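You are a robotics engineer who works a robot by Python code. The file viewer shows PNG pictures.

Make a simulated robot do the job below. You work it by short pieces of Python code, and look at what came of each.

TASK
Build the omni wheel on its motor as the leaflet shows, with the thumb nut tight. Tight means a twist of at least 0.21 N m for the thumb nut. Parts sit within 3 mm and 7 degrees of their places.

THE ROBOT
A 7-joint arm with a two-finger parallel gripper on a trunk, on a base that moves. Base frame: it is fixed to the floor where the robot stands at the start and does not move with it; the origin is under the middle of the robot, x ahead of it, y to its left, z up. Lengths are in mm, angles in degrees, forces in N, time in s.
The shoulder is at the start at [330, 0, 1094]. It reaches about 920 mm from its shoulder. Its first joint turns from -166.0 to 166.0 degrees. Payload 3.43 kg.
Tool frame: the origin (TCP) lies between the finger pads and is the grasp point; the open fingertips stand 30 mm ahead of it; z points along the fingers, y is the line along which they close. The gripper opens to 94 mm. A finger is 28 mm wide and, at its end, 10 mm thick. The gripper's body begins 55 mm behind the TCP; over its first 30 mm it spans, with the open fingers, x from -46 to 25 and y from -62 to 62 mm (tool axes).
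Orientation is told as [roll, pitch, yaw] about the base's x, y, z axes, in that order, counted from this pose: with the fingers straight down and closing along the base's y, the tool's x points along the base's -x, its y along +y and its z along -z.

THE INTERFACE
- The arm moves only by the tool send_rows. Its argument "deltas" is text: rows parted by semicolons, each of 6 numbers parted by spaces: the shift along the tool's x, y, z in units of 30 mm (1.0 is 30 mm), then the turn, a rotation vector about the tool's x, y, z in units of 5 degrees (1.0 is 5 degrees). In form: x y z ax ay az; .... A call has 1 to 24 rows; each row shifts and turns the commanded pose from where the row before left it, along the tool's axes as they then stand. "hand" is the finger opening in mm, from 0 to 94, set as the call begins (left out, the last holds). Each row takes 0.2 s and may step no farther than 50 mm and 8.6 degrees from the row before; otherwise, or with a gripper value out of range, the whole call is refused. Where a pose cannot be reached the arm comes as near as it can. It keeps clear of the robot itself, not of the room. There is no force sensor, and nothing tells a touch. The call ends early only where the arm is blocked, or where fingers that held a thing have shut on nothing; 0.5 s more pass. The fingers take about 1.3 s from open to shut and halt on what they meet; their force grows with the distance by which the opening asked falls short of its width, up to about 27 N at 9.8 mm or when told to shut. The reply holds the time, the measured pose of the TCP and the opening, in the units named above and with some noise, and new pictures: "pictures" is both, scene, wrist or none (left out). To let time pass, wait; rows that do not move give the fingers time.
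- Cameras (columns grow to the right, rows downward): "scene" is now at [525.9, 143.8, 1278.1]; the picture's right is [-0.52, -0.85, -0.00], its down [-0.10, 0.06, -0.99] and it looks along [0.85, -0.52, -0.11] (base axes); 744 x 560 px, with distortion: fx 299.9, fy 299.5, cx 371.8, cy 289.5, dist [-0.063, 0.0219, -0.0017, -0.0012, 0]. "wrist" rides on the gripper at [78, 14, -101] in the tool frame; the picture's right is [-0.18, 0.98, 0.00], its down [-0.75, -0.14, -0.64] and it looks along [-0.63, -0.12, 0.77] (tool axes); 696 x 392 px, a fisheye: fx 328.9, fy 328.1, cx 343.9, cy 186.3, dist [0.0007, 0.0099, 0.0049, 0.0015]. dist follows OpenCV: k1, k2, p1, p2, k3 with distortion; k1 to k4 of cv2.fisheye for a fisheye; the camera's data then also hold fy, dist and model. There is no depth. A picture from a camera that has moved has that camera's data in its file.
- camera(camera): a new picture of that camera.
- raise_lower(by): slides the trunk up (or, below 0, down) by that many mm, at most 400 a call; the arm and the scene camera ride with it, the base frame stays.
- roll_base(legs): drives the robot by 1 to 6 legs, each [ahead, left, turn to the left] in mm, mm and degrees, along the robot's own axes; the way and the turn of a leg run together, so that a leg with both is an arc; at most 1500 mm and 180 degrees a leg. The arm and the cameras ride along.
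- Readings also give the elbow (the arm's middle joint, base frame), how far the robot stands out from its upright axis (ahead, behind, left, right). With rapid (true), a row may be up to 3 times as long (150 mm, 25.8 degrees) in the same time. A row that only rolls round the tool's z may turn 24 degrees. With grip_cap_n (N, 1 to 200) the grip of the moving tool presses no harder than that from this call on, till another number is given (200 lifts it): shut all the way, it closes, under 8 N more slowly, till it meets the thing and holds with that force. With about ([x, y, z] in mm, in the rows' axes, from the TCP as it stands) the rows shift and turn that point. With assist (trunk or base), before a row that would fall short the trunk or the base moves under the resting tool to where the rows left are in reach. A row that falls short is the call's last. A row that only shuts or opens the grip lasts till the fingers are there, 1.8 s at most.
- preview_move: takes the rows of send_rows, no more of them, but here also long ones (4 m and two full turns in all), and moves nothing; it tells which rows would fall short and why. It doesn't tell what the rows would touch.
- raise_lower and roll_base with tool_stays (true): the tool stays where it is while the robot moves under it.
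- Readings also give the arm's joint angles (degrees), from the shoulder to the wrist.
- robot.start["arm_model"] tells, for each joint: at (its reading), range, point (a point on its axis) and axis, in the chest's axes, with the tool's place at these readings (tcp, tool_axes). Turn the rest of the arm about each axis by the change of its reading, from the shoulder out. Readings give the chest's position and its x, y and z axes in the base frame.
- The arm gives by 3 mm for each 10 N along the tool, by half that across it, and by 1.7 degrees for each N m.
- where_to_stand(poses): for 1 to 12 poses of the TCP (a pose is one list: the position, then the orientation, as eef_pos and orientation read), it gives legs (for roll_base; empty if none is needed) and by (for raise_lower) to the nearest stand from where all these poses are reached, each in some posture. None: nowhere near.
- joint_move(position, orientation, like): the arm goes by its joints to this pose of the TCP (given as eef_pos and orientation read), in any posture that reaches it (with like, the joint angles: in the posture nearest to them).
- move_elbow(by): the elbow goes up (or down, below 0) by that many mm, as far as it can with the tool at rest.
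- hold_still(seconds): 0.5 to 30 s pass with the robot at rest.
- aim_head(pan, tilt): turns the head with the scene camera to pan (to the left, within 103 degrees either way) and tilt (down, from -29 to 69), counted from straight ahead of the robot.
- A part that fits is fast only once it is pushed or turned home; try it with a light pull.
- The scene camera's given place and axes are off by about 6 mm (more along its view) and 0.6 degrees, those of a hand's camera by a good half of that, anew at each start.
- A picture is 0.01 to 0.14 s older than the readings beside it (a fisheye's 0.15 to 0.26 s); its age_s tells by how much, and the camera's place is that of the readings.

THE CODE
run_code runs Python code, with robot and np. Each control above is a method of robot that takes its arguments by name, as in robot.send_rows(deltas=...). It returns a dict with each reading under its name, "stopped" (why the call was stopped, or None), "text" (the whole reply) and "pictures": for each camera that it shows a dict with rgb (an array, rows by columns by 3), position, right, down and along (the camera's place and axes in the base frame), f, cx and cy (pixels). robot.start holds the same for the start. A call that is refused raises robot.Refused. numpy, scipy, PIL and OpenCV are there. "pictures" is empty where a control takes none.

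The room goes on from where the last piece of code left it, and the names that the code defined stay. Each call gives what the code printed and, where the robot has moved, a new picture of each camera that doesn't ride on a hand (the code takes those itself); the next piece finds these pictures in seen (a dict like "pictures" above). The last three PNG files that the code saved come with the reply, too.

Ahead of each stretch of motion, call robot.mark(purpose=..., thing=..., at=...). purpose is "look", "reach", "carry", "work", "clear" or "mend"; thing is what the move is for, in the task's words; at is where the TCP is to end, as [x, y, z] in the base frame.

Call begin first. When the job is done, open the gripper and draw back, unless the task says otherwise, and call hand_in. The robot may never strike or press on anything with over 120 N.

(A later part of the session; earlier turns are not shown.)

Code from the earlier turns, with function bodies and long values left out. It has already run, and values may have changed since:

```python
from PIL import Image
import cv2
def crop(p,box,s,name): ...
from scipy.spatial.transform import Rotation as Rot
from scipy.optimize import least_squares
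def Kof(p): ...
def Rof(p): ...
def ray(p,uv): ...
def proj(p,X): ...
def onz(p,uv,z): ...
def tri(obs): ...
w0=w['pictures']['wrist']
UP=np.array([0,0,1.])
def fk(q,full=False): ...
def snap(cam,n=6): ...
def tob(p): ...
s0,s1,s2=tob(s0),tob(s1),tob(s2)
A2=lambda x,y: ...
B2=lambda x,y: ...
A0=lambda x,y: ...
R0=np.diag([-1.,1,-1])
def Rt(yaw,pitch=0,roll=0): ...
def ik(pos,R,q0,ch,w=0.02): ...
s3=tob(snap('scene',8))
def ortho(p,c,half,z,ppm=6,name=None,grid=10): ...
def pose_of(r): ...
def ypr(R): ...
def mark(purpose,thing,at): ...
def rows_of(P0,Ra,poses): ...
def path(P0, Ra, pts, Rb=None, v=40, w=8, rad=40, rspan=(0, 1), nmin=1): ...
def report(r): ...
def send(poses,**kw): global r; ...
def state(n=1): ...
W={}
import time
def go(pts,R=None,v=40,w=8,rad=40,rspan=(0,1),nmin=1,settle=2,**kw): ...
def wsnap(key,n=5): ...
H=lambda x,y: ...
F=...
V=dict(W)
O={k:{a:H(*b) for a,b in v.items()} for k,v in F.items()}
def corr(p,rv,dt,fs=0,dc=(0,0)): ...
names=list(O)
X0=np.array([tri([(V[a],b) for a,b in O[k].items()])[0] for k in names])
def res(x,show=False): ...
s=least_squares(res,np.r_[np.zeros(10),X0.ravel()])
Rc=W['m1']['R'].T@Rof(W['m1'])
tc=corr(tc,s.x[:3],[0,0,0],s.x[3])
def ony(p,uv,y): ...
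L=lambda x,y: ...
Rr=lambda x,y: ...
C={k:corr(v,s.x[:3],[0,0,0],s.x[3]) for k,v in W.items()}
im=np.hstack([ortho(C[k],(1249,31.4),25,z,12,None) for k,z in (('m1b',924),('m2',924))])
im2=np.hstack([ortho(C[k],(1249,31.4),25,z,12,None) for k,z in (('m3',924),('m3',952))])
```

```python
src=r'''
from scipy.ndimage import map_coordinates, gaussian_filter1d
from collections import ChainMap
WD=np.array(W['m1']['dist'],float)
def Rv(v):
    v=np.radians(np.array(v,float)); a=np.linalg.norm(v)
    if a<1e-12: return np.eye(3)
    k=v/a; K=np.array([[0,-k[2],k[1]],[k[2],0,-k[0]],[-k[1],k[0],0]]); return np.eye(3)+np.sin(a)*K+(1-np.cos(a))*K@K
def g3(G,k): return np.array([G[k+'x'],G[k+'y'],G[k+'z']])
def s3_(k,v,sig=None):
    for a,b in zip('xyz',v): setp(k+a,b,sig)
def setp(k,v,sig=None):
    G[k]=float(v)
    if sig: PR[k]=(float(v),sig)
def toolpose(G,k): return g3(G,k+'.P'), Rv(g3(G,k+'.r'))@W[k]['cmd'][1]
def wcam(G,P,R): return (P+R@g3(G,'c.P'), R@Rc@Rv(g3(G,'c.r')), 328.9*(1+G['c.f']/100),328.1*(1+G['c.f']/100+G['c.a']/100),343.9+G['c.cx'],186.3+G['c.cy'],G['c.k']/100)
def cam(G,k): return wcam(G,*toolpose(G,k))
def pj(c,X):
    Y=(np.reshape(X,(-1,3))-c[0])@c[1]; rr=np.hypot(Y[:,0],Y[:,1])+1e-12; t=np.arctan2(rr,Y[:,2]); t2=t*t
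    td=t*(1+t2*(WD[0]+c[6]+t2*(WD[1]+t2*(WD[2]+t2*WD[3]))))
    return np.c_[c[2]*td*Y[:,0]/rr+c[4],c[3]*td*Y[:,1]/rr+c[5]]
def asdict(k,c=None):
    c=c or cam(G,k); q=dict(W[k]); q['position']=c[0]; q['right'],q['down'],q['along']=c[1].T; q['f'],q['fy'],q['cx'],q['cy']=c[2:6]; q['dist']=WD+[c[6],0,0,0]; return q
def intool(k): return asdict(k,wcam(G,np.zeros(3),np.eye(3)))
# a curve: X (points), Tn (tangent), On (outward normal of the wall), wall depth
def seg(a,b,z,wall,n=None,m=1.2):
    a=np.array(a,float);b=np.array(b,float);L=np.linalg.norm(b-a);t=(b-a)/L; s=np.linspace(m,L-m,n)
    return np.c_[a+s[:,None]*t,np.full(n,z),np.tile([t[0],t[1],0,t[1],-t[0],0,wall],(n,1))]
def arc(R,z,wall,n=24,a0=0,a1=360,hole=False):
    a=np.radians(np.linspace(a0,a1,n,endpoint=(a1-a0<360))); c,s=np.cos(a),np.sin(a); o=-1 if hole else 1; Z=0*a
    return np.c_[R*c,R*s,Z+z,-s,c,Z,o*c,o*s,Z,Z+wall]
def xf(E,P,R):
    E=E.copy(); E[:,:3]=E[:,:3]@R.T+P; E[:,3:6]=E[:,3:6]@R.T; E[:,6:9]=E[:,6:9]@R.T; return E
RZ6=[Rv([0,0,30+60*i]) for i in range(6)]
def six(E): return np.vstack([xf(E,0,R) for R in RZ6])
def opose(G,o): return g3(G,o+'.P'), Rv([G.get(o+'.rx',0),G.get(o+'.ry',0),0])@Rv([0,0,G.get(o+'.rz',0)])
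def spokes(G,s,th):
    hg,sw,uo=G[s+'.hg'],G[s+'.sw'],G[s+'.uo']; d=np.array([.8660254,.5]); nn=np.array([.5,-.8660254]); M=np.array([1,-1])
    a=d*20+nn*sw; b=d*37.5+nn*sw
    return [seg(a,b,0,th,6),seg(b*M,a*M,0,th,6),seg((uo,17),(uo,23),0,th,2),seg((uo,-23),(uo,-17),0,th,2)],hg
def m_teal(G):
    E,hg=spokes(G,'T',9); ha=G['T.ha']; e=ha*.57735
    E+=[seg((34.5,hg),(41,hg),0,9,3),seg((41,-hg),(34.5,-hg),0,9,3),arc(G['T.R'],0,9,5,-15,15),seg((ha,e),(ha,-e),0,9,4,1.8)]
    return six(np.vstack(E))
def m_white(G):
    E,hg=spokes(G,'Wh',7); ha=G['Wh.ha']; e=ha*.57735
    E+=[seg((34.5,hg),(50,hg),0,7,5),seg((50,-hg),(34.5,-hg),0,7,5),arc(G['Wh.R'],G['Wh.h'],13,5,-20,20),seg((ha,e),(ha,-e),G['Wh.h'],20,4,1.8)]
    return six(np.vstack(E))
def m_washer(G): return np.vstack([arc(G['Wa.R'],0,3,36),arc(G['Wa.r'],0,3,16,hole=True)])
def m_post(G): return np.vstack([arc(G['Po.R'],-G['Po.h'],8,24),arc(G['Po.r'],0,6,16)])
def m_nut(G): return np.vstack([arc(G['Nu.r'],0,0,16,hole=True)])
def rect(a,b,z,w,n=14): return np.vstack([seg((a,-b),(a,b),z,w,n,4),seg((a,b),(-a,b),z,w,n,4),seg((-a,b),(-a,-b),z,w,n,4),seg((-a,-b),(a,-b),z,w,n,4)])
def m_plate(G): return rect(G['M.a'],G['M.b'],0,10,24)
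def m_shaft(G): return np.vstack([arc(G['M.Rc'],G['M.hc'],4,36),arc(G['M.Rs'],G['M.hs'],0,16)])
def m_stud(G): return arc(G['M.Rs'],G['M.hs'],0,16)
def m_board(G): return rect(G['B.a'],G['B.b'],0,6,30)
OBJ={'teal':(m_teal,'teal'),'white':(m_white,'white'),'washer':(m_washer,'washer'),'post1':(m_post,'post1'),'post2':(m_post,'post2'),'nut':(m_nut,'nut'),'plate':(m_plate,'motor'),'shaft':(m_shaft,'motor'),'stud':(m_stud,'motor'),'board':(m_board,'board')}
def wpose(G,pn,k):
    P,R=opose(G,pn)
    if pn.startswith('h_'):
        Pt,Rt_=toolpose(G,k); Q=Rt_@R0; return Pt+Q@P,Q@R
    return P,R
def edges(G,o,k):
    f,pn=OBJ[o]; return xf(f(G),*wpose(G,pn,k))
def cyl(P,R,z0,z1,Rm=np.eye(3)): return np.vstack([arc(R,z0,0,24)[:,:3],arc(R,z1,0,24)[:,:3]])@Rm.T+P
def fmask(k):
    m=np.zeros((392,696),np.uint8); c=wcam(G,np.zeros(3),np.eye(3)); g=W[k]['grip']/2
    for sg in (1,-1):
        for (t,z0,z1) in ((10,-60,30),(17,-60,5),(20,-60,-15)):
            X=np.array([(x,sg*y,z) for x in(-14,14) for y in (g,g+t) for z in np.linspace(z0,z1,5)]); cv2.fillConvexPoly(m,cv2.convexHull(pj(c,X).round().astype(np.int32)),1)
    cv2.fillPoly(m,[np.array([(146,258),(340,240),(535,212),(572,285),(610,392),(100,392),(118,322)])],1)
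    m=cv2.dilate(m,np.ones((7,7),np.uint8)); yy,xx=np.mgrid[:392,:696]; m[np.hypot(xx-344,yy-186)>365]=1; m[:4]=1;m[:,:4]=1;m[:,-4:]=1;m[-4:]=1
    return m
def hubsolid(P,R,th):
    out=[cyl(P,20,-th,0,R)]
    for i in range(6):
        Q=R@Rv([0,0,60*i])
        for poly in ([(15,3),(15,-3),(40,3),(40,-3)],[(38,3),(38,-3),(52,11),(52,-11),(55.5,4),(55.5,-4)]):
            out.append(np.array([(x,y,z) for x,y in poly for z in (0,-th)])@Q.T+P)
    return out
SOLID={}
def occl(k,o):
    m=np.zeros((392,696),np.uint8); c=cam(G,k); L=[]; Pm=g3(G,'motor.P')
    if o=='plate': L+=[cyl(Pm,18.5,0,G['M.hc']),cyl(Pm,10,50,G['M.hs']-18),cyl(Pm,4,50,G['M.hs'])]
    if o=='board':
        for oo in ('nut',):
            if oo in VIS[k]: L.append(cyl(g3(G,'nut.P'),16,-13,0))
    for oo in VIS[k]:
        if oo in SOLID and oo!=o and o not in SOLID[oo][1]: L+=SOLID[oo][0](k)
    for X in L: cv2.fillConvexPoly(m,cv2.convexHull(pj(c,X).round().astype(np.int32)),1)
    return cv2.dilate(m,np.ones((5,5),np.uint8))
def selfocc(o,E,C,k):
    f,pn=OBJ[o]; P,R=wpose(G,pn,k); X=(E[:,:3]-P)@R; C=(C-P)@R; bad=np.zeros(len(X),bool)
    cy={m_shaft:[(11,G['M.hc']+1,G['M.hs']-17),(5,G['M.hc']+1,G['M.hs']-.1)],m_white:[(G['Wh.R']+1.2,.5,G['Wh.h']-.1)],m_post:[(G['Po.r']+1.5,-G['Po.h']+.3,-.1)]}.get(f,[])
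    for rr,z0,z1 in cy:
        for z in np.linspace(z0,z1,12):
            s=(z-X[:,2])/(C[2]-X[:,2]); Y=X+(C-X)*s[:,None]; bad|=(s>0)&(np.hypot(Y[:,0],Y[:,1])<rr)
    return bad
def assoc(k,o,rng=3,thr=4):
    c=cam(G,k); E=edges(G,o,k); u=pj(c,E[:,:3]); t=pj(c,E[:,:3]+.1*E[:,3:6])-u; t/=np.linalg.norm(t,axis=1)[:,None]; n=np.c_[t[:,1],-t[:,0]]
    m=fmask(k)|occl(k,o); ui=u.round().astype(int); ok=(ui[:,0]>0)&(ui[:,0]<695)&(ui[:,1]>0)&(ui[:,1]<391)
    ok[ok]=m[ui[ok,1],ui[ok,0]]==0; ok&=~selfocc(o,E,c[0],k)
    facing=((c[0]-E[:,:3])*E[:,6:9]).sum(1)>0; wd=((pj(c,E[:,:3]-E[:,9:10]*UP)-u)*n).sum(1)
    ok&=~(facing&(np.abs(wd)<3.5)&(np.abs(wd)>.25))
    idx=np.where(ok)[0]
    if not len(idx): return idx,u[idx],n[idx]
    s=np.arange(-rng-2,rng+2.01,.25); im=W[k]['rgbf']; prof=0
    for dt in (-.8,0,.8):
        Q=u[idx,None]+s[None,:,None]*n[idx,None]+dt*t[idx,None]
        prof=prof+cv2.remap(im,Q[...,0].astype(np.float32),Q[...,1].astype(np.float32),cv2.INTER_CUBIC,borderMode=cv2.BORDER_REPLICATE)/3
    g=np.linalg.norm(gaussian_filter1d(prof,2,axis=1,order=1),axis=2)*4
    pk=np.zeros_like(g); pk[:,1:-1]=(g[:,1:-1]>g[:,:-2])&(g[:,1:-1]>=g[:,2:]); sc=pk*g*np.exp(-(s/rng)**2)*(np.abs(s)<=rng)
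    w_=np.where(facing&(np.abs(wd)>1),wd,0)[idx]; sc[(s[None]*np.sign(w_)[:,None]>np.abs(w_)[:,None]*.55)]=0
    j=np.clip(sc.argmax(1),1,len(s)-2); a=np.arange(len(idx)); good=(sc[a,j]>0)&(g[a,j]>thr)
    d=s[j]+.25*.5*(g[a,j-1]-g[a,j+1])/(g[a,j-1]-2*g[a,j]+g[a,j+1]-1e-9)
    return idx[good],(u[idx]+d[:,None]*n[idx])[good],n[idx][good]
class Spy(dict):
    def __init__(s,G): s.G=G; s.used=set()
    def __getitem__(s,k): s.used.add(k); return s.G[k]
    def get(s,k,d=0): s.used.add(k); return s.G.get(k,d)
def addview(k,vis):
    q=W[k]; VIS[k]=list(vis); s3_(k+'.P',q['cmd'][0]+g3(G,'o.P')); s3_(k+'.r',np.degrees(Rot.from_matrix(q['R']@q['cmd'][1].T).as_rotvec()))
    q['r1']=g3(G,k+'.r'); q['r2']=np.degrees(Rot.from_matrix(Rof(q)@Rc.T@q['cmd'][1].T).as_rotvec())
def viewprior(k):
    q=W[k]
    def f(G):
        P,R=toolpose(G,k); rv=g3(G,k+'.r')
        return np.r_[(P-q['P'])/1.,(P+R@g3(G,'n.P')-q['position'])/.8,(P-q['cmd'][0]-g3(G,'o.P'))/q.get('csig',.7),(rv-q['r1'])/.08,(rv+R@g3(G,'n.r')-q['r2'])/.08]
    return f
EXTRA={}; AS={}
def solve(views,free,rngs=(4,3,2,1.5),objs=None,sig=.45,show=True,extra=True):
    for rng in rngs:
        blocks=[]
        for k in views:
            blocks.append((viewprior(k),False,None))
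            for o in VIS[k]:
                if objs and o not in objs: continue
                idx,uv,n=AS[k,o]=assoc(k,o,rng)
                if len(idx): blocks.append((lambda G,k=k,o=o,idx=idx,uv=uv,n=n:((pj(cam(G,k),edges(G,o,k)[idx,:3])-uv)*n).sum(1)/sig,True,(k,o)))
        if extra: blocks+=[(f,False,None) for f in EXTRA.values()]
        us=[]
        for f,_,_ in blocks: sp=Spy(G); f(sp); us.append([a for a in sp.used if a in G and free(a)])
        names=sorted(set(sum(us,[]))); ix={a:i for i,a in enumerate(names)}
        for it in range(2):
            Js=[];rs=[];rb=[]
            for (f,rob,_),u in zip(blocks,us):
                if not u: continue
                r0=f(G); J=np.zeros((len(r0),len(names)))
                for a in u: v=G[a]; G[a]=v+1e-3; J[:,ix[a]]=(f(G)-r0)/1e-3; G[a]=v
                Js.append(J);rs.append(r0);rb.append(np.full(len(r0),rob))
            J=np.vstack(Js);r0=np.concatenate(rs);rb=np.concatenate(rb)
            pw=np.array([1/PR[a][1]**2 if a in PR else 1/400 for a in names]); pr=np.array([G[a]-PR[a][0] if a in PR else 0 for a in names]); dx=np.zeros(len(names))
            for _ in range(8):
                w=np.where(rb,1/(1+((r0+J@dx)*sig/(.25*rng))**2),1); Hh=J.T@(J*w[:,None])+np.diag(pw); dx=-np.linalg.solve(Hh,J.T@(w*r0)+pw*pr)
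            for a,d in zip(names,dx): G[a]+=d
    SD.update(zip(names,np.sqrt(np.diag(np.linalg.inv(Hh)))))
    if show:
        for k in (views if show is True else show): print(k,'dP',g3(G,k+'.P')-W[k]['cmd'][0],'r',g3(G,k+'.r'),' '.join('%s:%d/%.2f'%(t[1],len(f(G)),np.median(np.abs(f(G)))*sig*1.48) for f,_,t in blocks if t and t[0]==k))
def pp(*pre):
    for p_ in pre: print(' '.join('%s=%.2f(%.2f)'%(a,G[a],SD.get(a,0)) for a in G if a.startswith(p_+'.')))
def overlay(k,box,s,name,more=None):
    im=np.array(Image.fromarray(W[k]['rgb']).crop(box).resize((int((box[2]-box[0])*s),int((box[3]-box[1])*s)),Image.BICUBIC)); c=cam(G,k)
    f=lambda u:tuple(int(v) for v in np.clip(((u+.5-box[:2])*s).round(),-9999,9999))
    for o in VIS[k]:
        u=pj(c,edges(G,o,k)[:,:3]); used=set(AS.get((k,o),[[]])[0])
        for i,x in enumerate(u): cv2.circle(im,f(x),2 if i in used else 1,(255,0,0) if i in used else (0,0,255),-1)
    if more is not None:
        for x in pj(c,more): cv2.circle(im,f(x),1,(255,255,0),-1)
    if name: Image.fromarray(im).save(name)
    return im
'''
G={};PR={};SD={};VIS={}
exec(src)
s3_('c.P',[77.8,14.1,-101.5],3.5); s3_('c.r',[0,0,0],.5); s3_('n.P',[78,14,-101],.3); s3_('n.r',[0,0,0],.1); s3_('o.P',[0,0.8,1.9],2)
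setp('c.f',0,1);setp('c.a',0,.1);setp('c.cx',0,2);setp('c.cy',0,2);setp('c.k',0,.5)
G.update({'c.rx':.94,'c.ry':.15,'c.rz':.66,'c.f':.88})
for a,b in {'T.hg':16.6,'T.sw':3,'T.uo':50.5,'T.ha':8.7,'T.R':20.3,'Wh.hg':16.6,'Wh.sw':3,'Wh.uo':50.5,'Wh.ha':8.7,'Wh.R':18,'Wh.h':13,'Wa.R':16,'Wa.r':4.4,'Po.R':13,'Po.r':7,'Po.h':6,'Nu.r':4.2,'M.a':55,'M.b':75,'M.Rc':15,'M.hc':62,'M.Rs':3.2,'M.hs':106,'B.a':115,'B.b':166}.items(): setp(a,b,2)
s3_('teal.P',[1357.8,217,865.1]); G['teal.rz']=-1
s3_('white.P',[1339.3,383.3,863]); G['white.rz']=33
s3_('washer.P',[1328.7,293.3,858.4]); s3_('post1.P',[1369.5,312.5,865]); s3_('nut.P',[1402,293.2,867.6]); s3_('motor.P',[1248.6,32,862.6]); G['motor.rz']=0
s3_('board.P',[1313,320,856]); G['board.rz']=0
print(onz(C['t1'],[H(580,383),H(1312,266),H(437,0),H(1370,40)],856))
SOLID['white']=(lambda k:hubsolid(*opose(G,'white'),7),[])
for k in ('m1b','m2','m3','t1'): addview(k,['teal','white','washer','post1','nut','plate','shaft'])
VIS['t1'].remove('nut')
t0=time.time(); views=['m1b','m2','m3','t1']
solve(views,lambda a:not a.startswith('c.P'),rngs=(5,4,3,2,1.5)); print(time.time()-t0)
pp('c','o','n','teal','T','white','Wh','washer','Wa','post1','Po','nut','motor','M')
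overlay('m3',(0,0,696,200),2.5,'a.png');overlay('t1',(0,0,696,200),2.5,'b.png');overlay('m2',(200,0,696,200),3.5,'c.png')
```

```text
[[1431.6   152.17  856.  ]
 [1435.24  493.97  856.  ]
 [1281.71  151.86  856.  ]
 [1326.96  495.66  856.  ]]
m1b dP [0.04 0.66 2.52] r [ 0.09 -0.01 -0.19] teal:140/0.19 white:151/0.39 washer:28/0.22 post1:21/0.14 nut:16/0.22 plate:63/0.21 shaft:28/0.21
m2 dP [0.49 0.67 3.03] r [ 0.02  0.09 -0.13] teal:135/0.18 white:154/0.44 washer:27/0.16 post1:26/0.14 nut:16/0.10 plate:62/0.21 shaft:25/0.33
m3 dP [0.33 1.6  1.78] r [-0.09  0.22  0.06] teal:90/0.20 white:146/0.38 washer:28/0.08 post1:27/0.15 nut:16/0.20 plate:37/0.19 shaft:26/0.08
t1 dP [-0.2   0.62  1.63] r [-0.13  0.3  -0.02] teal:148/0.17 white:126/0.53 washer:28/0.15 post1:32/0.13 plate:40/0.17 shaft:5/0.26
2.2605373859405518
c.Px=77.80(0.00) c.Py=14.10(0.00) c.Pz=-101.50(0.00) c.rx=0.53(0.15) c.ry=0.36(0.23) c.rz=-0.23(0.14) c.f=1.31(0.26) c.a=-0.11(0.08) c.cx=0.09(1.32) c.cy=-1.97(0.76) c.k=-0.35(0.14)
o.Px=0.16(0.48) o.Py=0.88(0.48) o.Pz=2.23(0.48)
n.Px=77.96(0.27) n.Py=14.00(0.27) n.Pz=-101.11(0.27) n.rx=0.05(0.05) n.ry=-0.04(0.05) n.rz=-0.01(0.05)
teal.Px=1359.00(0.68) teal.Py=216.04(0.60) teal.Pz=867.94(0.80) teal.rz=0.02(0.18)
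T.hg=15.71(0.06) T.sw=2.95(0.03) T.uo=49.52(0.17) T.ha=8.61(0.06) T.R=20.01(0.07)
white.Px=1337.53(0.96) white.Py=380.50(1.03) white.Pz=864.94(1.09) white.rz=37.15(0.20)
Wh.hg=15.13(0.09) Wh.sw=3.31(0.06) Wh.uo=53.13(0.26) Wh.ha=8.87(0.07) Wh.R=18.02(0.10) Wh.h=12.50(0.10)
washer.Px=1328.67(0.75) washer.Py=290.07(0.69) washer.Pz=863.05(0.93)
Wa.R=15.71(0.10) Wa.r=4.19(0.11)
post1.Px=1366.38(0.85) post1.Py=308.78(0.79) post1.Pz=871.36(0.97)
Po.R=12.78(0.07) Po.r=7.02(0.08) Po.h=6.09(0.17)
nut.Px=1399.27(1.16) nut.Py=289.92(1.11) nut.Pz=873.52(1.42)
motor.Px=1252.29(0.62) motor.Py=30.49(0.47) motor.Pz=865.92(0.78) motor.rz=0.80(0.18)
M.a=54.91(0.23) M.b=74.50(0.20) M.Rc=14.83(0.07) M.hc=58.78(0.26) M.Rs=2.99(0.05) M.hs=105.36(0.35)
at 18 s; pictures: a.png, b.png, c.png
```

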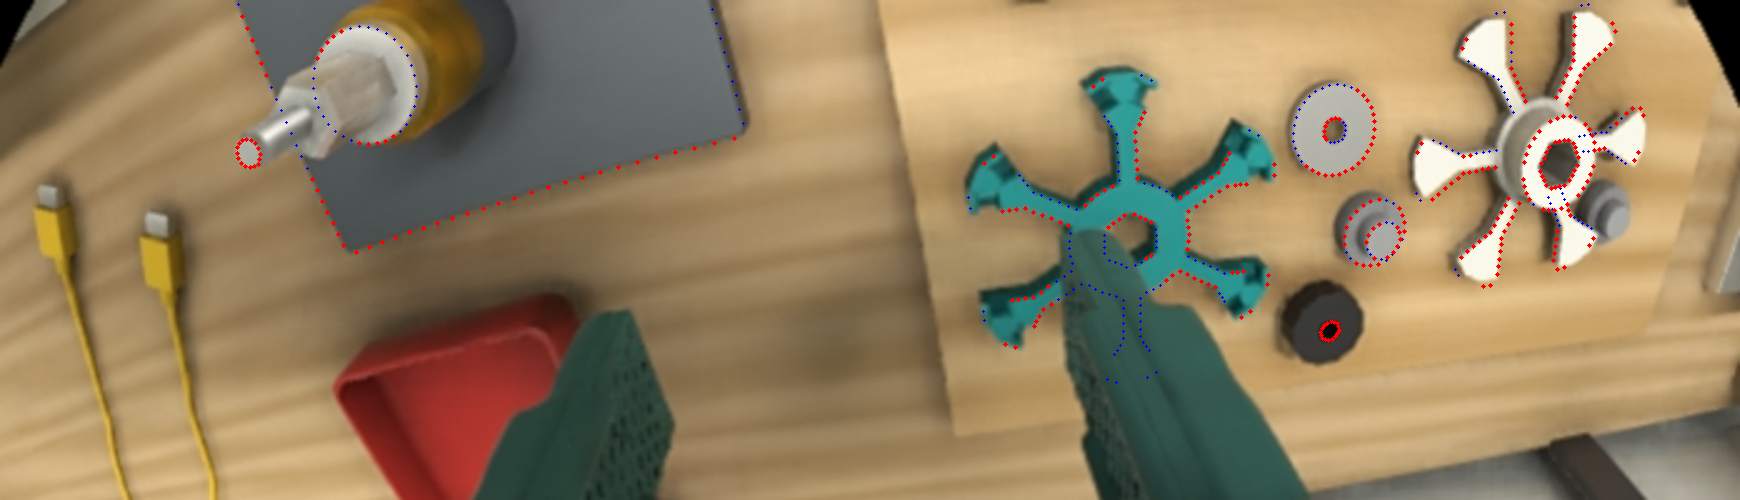

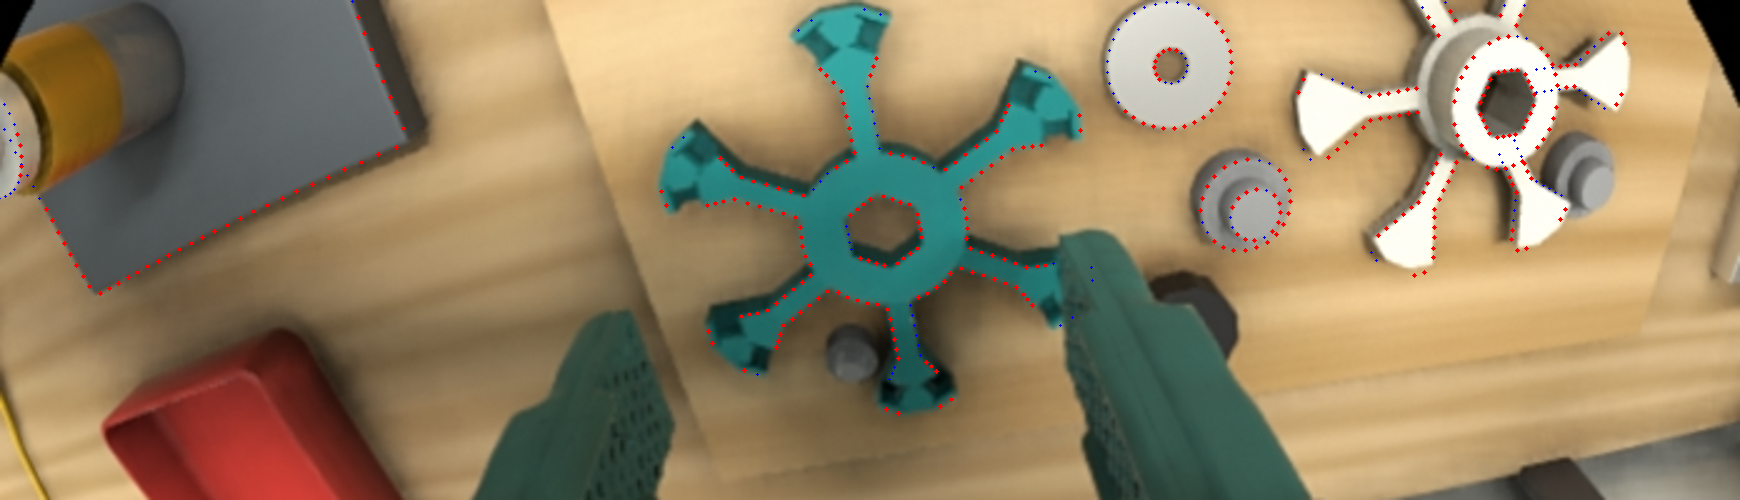

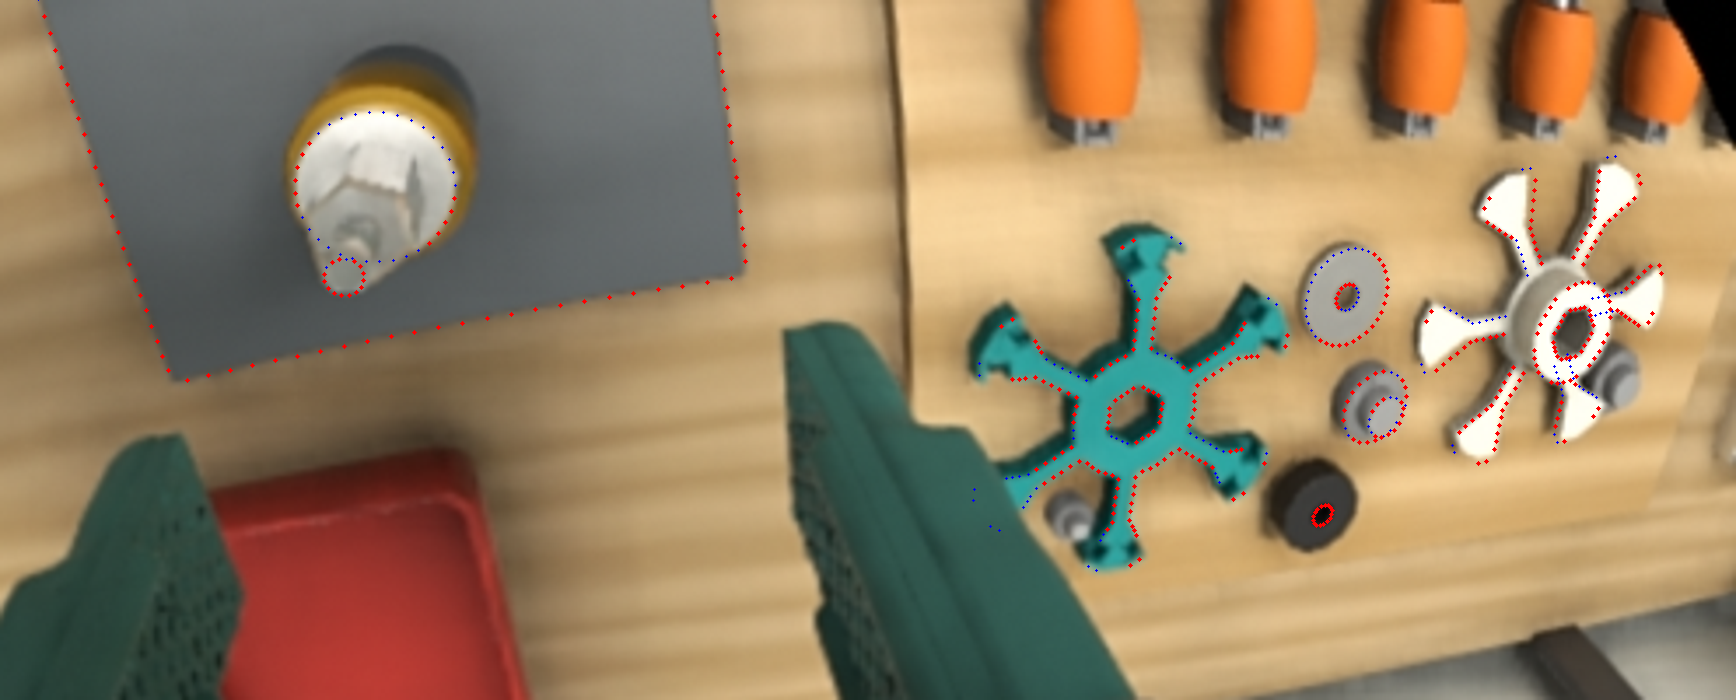

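```python
for a,b in {'Wh.hg':15.6,'Wh.sw':3.1,'Wh.uo':49.7}.items(): setp(a,b,.05)
G['white.rz']=33.5; G['white.Pz']=867; G['Wh.h']=11
solve(views,lambda a:a.startswith('white') or a.startswith('Wh'),rngs=(3,2,2,1.5),objs=['white'],show=False)
solve(views,lambda a:not a.startswith('c.P'),rngs=(2,1.5,1.5))
pp('c','o','n','teal','T','white','Wh','washer','Wa','post1','Po','nut','motor','M')
overlay('m3',(555,0,670,120),8,'a.png')
tc=intool('t1')
print(ony(tc,[L(552,85),L(659,355),L(615,525),L(520,290),L(330,860),L(490,265)],-38.1))
print(ony(tc,[Rr(804,86),Rr(820,395),Rr(872,540),Rr(845,310),Rr(1065,860),Rr(880,260)],38.1))
def fingerview(k,sg,rgb=None,g=None):
    tc=intool(k); g=g or W[k]['grip']; xs=np.arange(-25,25,.08); zs=np.arange(-30,40,.08); Xx,Zz=np.meshgrid(xs,zs)
    uv=proj(tc,np.c_[Xx.ravel(),np.full(Xx.size,sg*g/2),Zz.ravel()]).reshape(*Xx.shape,2).astype(np.float32)
    im=cv2.remap(W[k]['rgb'] if rgb is None else rgb,uv[...,0],uv[...,1],cv2.INTER_CUBIC); im=(255*(im/255.)**.7).astype(np.uint8)
    for x in (-14,0,14): im[::3,int((x+25)/.08)]=(255,0,0)
    for z in (0,10,20,30): im[int((z+30)/.08),::3]=(255,0,0)
    return im
Image.fromarray(np.hstack([fingerview('t1',-1),fingerview('t1',-1,w0['rgb'],94.1),fingerview('t1',1,w0['rgb'],94.1)])).save('b.png')
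```

```text
m1b dP [-0.    0.58  2.54] r [ 0.08 -0.01 -0.19] teal:141/0.20 white:143/0.46 washer:28/0.24 post1:21/0.12 nut:16/0.23 plate:63/0.18 shaft:28/0.20
m2 dP [0.46 0.62 3.03] r [ 0.01  0.09 -0.13] teal:136/0.18 white:147/0.53 washer:27/0.18 post1:26/0.13 nut:16/0.11 plate:62/0.21 shaft:25/0.32
m3 dP [0.35 1.61 1.8 ] r [-0.09  0.23  0.06] teal:91/0.20 white:138/0.51 washer:28/0.12 post1:27/0.15 nut:16/0.21 plate:37/0.22 shaft:26/0.09
t1 dP [-0.15  0.74  1.59] r [-0.13  0.3  -0.02] teal:148/0.16 white:122/0.64 washer:28/0.16 post1:33/0.12 plate:40/0.16 shaft:5/0.26
c.Px=77.80(0.00) c.Py=14.10(0.00) c.Pz=-101.50(0.00) c.rx=0.54(0.15) c.ry=0.39(0.23) c.rz=-0.23(0.14) c.f=1.32(0.27) c.a=-0.11(0.08) c.cx=0.16(1.28) c.cy=-2.12(0.75) c.k=-0.41(0.14)
o.Px=0.16(0.48) o.Py=0.88(0.48) o.Pz=2.23(0.48)
n.Px=77.96(0.27) n.Py=14.00(0.27) n.Pz=-101.11(0.27) n.rx=0.05(0.05) n.ry=-0.04(0.05) n.rz=-0.01(0.05)
teal.Px=1359.14(0.65) teal.Py=216.22(0.58) teal.Pz=867.83(0.75) teal.rz=0.03(0.18)
T.hg=15.72(0.05) T.sw=2.95(0.03) T.uo=49.54(0.14) T.ha=8.62(0.06) T.R=20.02(0.07)
white.Px=1337.45(0.92) white.Py=380.56(0.82) white.Pz=865.25(0.99) white.rz=36.94(0.21)
Wh.hg=15.51(0.04) Wh.sw=3.13(0.04) Wh.uo=49.72(0.05) Wh.ha=8.87(0.06) Wh.R=17.99(0.09) Wh.h=12.49(0.09)
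washer.Px=1328.71(0.73) washer.Py=290.26(0.63) washer.Pz=863.09(0.87)
Wa.R=15.72(0.09) Wa.r=4.19(0.11)
post1.Px=1366.41(0.80) post1.Py=308.94(0.71) post1.Pz=871.46(0.91)
Po.R=12.79(0.07) Po.r=7.02(0.08) Po.h=6.09(0.17)
nut.Px=1399.33(1.12) nut.Py=290.08(1.08) nut.Pz=873.62(1.40)
motor.Px=1252.34(0.62) motor.Py=30.50(0.46) motor.Pz=865.76(0.73) motor.rz=0.82(0.18)
M.a=55.00(0.22) M.b=74.55(0.19) M.Rc=14.84(0.07) M.hc=58.87(0.25) M.Rs=3.00(0.05) M.hs=105.49(0.34)
[[ 16.6  -38.1   25.49]
 [ -9.65 -38.1   26.49]
 [-10.16 -38.1    6.22]
 [ 10.74 -38.1    7.12]
 [  9.43 -38.1  -41.37]
 [ 14.78 -38.1    4.34]]
[[ 15.77  38.1   28.87]
 [-11.39  38.1   29.13]
 [-11.63  38.1   10.27]
 [  3.26  38.1   17.81]
 [  3.96  38.1  -36.47]
 [ 14.03  38.1    5.93]]
at 18 s; pictures: a.png, b.png
```

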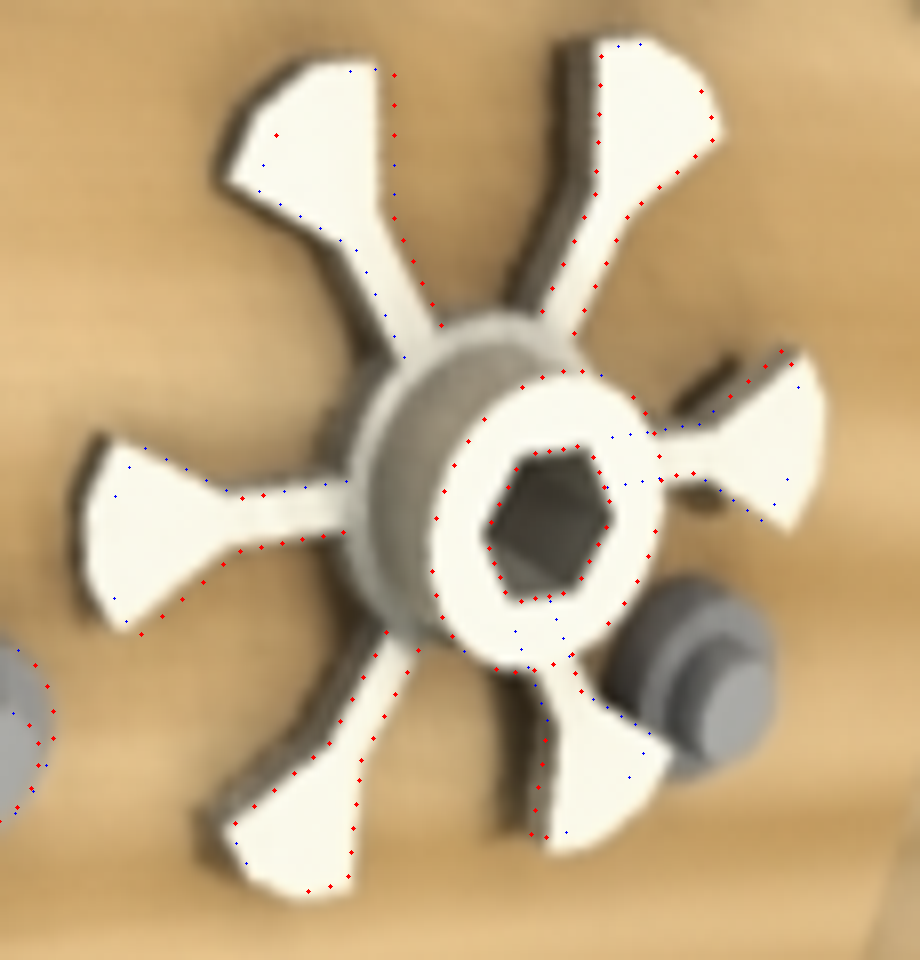

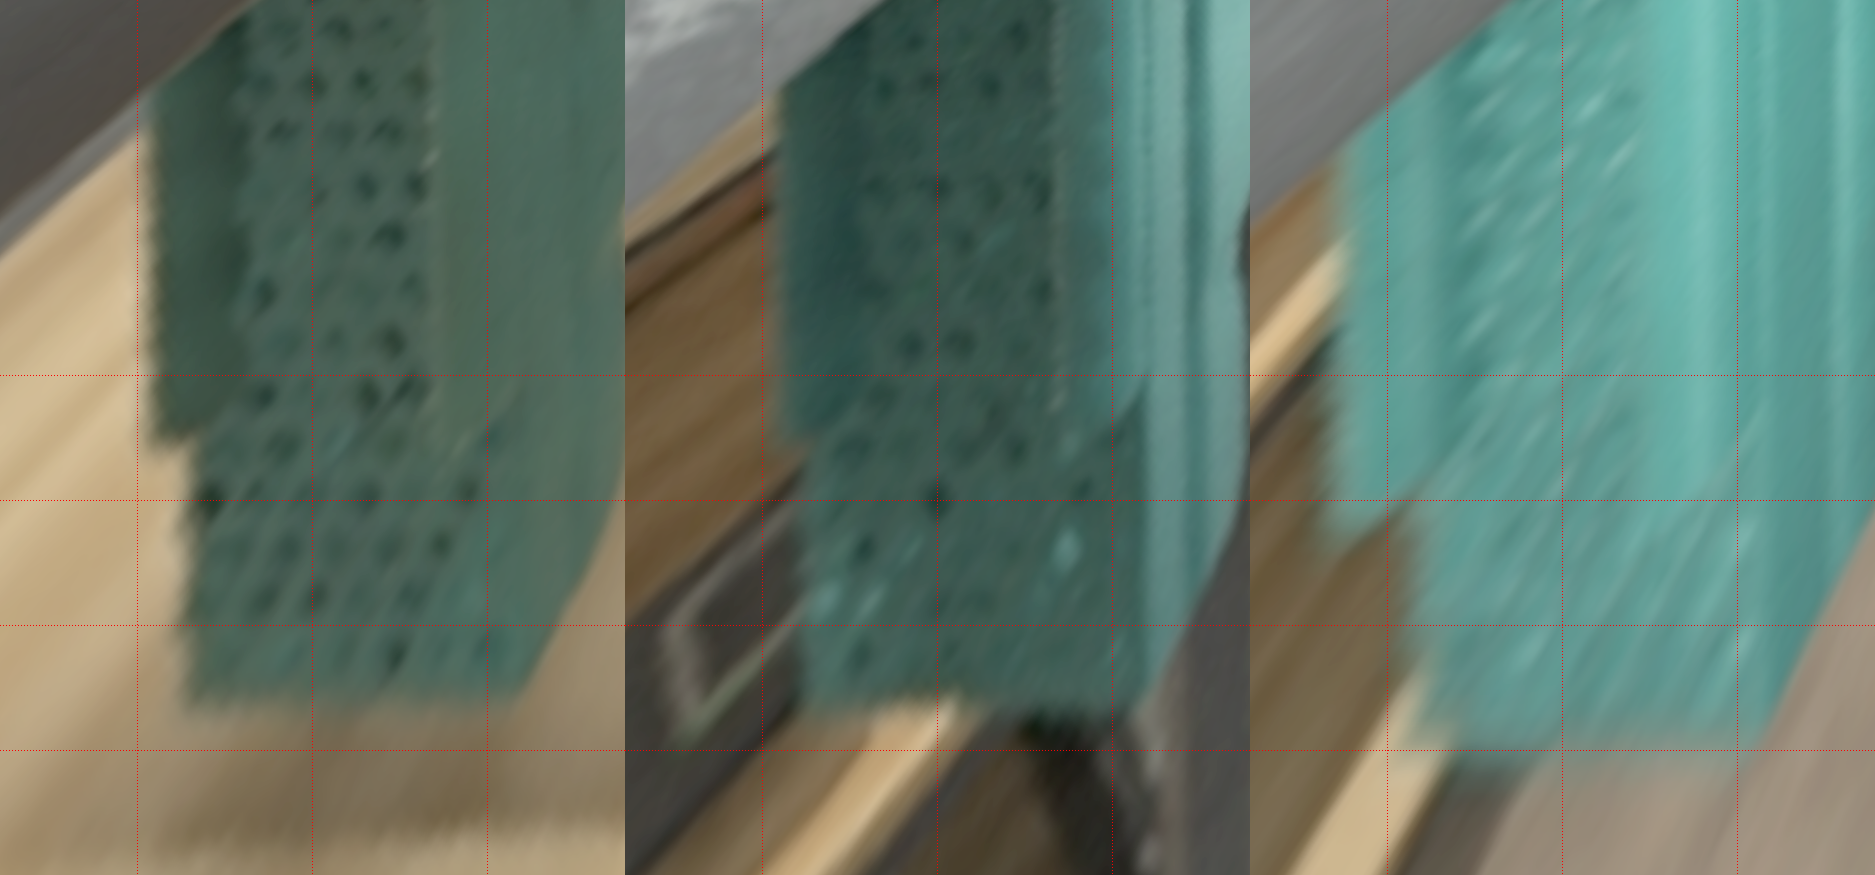

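```python
tc=intool('t1'); FE=[]
for sg,g,kind,x,z in [(-1,76.2,'tip',3,26.3),(-1,76.2,'far',-10.1,18),(-1,94.1,'tip',3,26.6),(-1,94.1,'far',-10.9,18),(-1,94.1,'near',16.7,15),(1,94.1,'tip',2,30.7),(1,94.1,'far',-11.8,20),(1,94.1,'near',15.2,18),(1,76.2,'tip',2,29.8)]:
    FE.append((sg,g,kind,proj(tc,[x,sg*g/2,z])))
setp('F.w',13.7,.4); setp('F.d',0,.25); setp('F.z',30,.3); setp('F.x',0,.2)
def fing(G):
    c=wcam(G,np.zeros(3),np.eye(3)); out=[]; w,d,z,x0=G['F.w'],G['F.d'],G['F.z'],G['F.x']
    for sg,g,kind,uv in FE:
        y=sg*(g/2+d); a,b=pj(c,np.array({'tip':[(-5,y,z),(5,y,z)],'far':[(x0-w,y,12),(x0-w,y,25)],'near':[(x0+w,y,12),(x0+w,y,25)]}[kind])); t=(b-a)/np.linalg.norm(b-a); out.append((t[0]*(uv-a)[1]-t[1]*(uv-a)[0])/.3)
    return np.array(out)
EXTRA['fing']=fing
for a,b in {'Wh.hg':15.6,'Wh.sw':3.1,'Wh.uo':53}.items(): setp(a,b,1)
G['white.rz']=34.5; setp('white.rx',0,3); setp('white.ry',0,3)
def m_white(G):
    E,hg=spokes(G,'Wh',0); ha=G['Wh.ha']; e=ha*.57735
    E+=[seg((34.5,hg),(50,hg),0,0,5),seg((50,-hg),(34.5,-hg),0,0,5),arc(G['Wh.R'],G['Wh.h'],0,5,-20,20),seg((ha,e),(ha,-e),G['Wh.h'],0,4,1.8)]
    return six(np.vstack(E))
OBJ['white']=(m_white,'white')
solve(views,lambda a:a.startswith('white') or a.startswith('Wh'),rngs=(6,5,4,3,2,1.5),objs=['white'],show=False)
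solve(views,lambda a:True,rngs=(2,1.5,1.5))
pp('c','o','n','F','teal','T','white','Wh','washer','Wa','post1','Po','nut','motor','M'); print(fing(G))
overlay('m3',(555,0,670,120),8,'a.png')
```

```text
m1b dP [-0.22  0.45  2.13] r [ 0.05  0.02 -0.22] teal:138/0.17 white:197/0.16 washer:28/0.23 post1:21/0.09 nut:16/0.22 plate:63/0.18 shaft:28/0.21
m2 dP [0.34 0.46 2.85] r [ 0.01  0.15 -0.15] teal:131/0.17 white:196/0.16 washer:27/0.16 post1:26/0.16 nut:16/0.12 plate:62/0.19 shaft:26/0.30
m3 dP [0.39 1.66 1.92] r [-0.09  0.19  0.08] teal:82/0.18 white:198/0.09 washer:28/0.11 post1:27/0.16 nut:16/0.22 plate:37/0.18 shaft:26/0.08
t1 dP [0.15 0.99 2.06] r [-0.09  0.25  0.02] teal:148/0.16 white:155/0.15 washer:28/0.16 post1:33/0.09 plate:40/0.07 shaft:5/0.25
c.Px=74.92(0.51) c.Py=14.80(0.27) c.Pz=-98.66(0.82) c.rx=0.58(0.15) c.ry=0.37(0.22) c.rz=0.02(0.11) c.f=0.37(0.26) c.a=-0.04(0.08) c.cx=0.70(1.24) c.cy=-3.01(0.75) c.k=-0.03(0.14)
o.Px=0.16(0.48) o.Py=0.89(0.48) o.Pz=2.23(0.48)
n.Px=77.95(0.27) n.Py=14.00(0.27) n.Pz=-101.11(0.27) n.rx=0.05(0.05) n.ry=-0.04(0.05) n.rz=-0.01(0.05)
F.w=13.67(0.13) F.d=0.23(0.22) F.z=29.98(0.30) F.x=0.01(0.20)
teal.Px=1361.90(0.71) teal.Py=217.15(0.47) teal.Pz=866.56(1.02) teal.rz=-0.22(0.14)
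T.hg=15.77(0.06) T.sw=2.96(0.03) T.uo=49.74(0.16) T.ha=8.64(0.06) T.R=20.10(0.07)
white.Px=1340.77(0.93) white.Py=381.43(0.90) white.Pz=865.05(1.17) white.rz=37.30(0.16) white.rx=4.60(0.15) white.ry=-1.82(0.16)
Wh.hg=15.52(0.07) Wh.sw=3.12(0.04) Wh.uo=50.23(0.20) Wh.ha=8.53(0.06) Wh.R=17.30(0.08) Wh.h=13.38(0.09)
washer.Px=1331.71(0.77) washer.Py=291.43(0.62) washer.Pz=862.16(1.10)
Wa.R=15.71(0.10) Wa.r=4.23(0.11)
post1.Px=1369.47(0.85) post1.Py=310.04(0.68) post1.Pz=870.63(1.12)
Po.R=12.82(0.07) Po.r=7.05(0.08) Po.h=6.09(0.17)
nut.Px=1402.51(1.17) nut.Py=291.16(1.02) nut.Pz=872.67(1.52)
motor.Px=1254.31(0.59) motor.Py=31.10(0.46) motor.Pz=863.92(1.02) motor.rz=0.52(0.14)
M.a=54.93(0.22) M.b=74.85(0.20) M.Rc=14.88(0.07) M.hc=58.68(0.27) M.Rs=3.02(0.05) M.hs=105.33(0.35)
[-0.08 -0.84 -0.12  1.25 -0.49 -1.04  0.86 -0.69  1.16]
at 18 s; pictures: a.png
```

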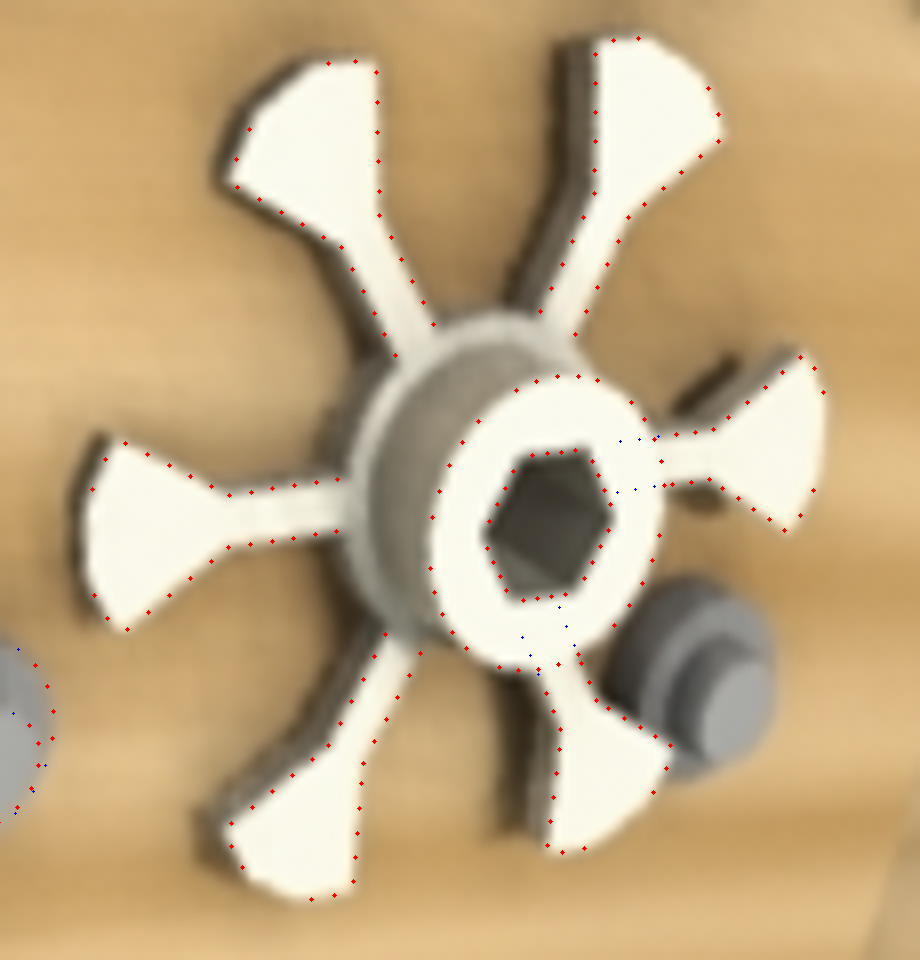

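```python
def off(): return g3(G,'o.P')
def gt(pts,R=None,**kw):
    if np.isscalar(pts[0]): pts=[pts]
    return go([np.array(q,float)-off() for q in pts],R,**kw)
Pt=g3(G,'teal.P')
mark('reach','teal lower hub',(Pt[0],Pt[1],890))
gt((Pt[0],Pt[1],906),Rt(-.2,-.2,.1),v=25)
q=wsnap('t2'); addview('t2',['teal','washer','post1','white']); views.append('t2')
solve(['t2'],lambda a:a.startswith('t2.'),rngs=(5,3),show=False)
solve(views,lambda a:True,rngs=(2,1.5))
pp('c','o','F','teal','T','washer','motor','M')
overlay('t2',(0,0,696,392),2,'a.png')
Pt=g3(G,'teal.P'); E=edges(G,'teal','t2')[:,:3]
overlay('t2',(220,20,480,250),5,'b.png',more=E-[0,0,8])
```

```text
t 19.2 P [1361.66  215.82  905.7 ] rpy [ 0.1 -0.2 -0.1] | err [-0.08 -0.44  1.93] [0.  0.  0.1] grip 76.2 stop None
   q [31.0, 81.1, -109.3, 89.7, 80.5, -70.7, 61.9] elbow [1126.   -8. 1224.] chest [ 793.96  148.41 1291.6 ]
   t2 cam [1283.32  230.68 1003.9 ] in tool [ 78.03  14.89 -98.45] in cmd [  78.13   14.32 -100.38] fk [-0.62 -0.3  -1.79]
m1b dP [-0.21  0.37  2.  ] r [ 0.02  0.01 -0.2 ] teal:137/0.18 white:197/0.19 washer:28/0.25 post1:21/0.14 nut:16/0.23 plate:63/0.17 shaft:28/0.22
m2 dP [0.35 0.36 2.79] r [ 0.    0.15 -0.13] teal:131/0.20 white:196/0.16 washer:27/0.20 post1:26/0.17 nut:16/0.14 plate:62/0.19 shaft:26/0.29
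m3 dP [0.38 1.67 1.94] r [-0.1   0.2   0.14] teal:82/0.21 white:198/0.10 washer:29/0.16 post1:27/0.20 nut:16/0.22 plate:37/0.17 shaft:26/0.08
t1 dP [0.06 1.08 2.12] r [-0.09  0.24  0.13] teal:148/0.14 white:155/0.11 washer:28/0.19 post1:32/0.07 plate:40/0.09 shaft:5/0.25
t2 dP [-0.01  0.09  0.81] r [ 0.06 -0.01 -0.11] teal:151/0.21 washer:29/0.23 post1:31/0.19 white:150/0.15
c.Px=74.82(0.49) c.Py=14.75(0.25) c.Pz=-98.32(0.79) c.rx=0.39(0.14) c.ry=0.41(0.21) c.rz=0.04(0.10) c.f=0.10(0.22) c.a=-0.03(0.08) c.cx=0.79(1.17) c.cy=-2.28(0.70) c.k=0.01(0.12)
o.Px=0.11(0.44) o.Py=0.72(0.44) o.Pz=1.93(0.44)
F.w=13.66(0.13) F.d=0.24(0.22) F.z=29.98(0.30) F.x=0.01(0.20)
teal.Px=1361.84(0.63) teal.Py=217.29(0.38) teal.Pz=866.71(0.92) teal.rz=-0.09(0.13)
T.hg=15.74(0.05) T.sw=2.95(0.02) T.uo=49.77(0.14) T.ha=8.68(0.04) T.R=20.12(0.06)
washer.Px=1331.35(0.68) washer.Py=291.30(0.51) washer.Pz=862.66(1.00)
motor.Px=1254.34(0.58) motor.Py=31.03(0.44) motor.Pz=863.93(0.93) motor.rz=0.53(0.13)
M.a=54.96(0.19) M.b=74.89(0.17) M.Rc=14.89(0.07) M.hc=58.60(0.24) M.Rs=3.02(0.05) M.hs=105.24(0.31)
at 19 s; pictures: scene, a.png, b.png
```

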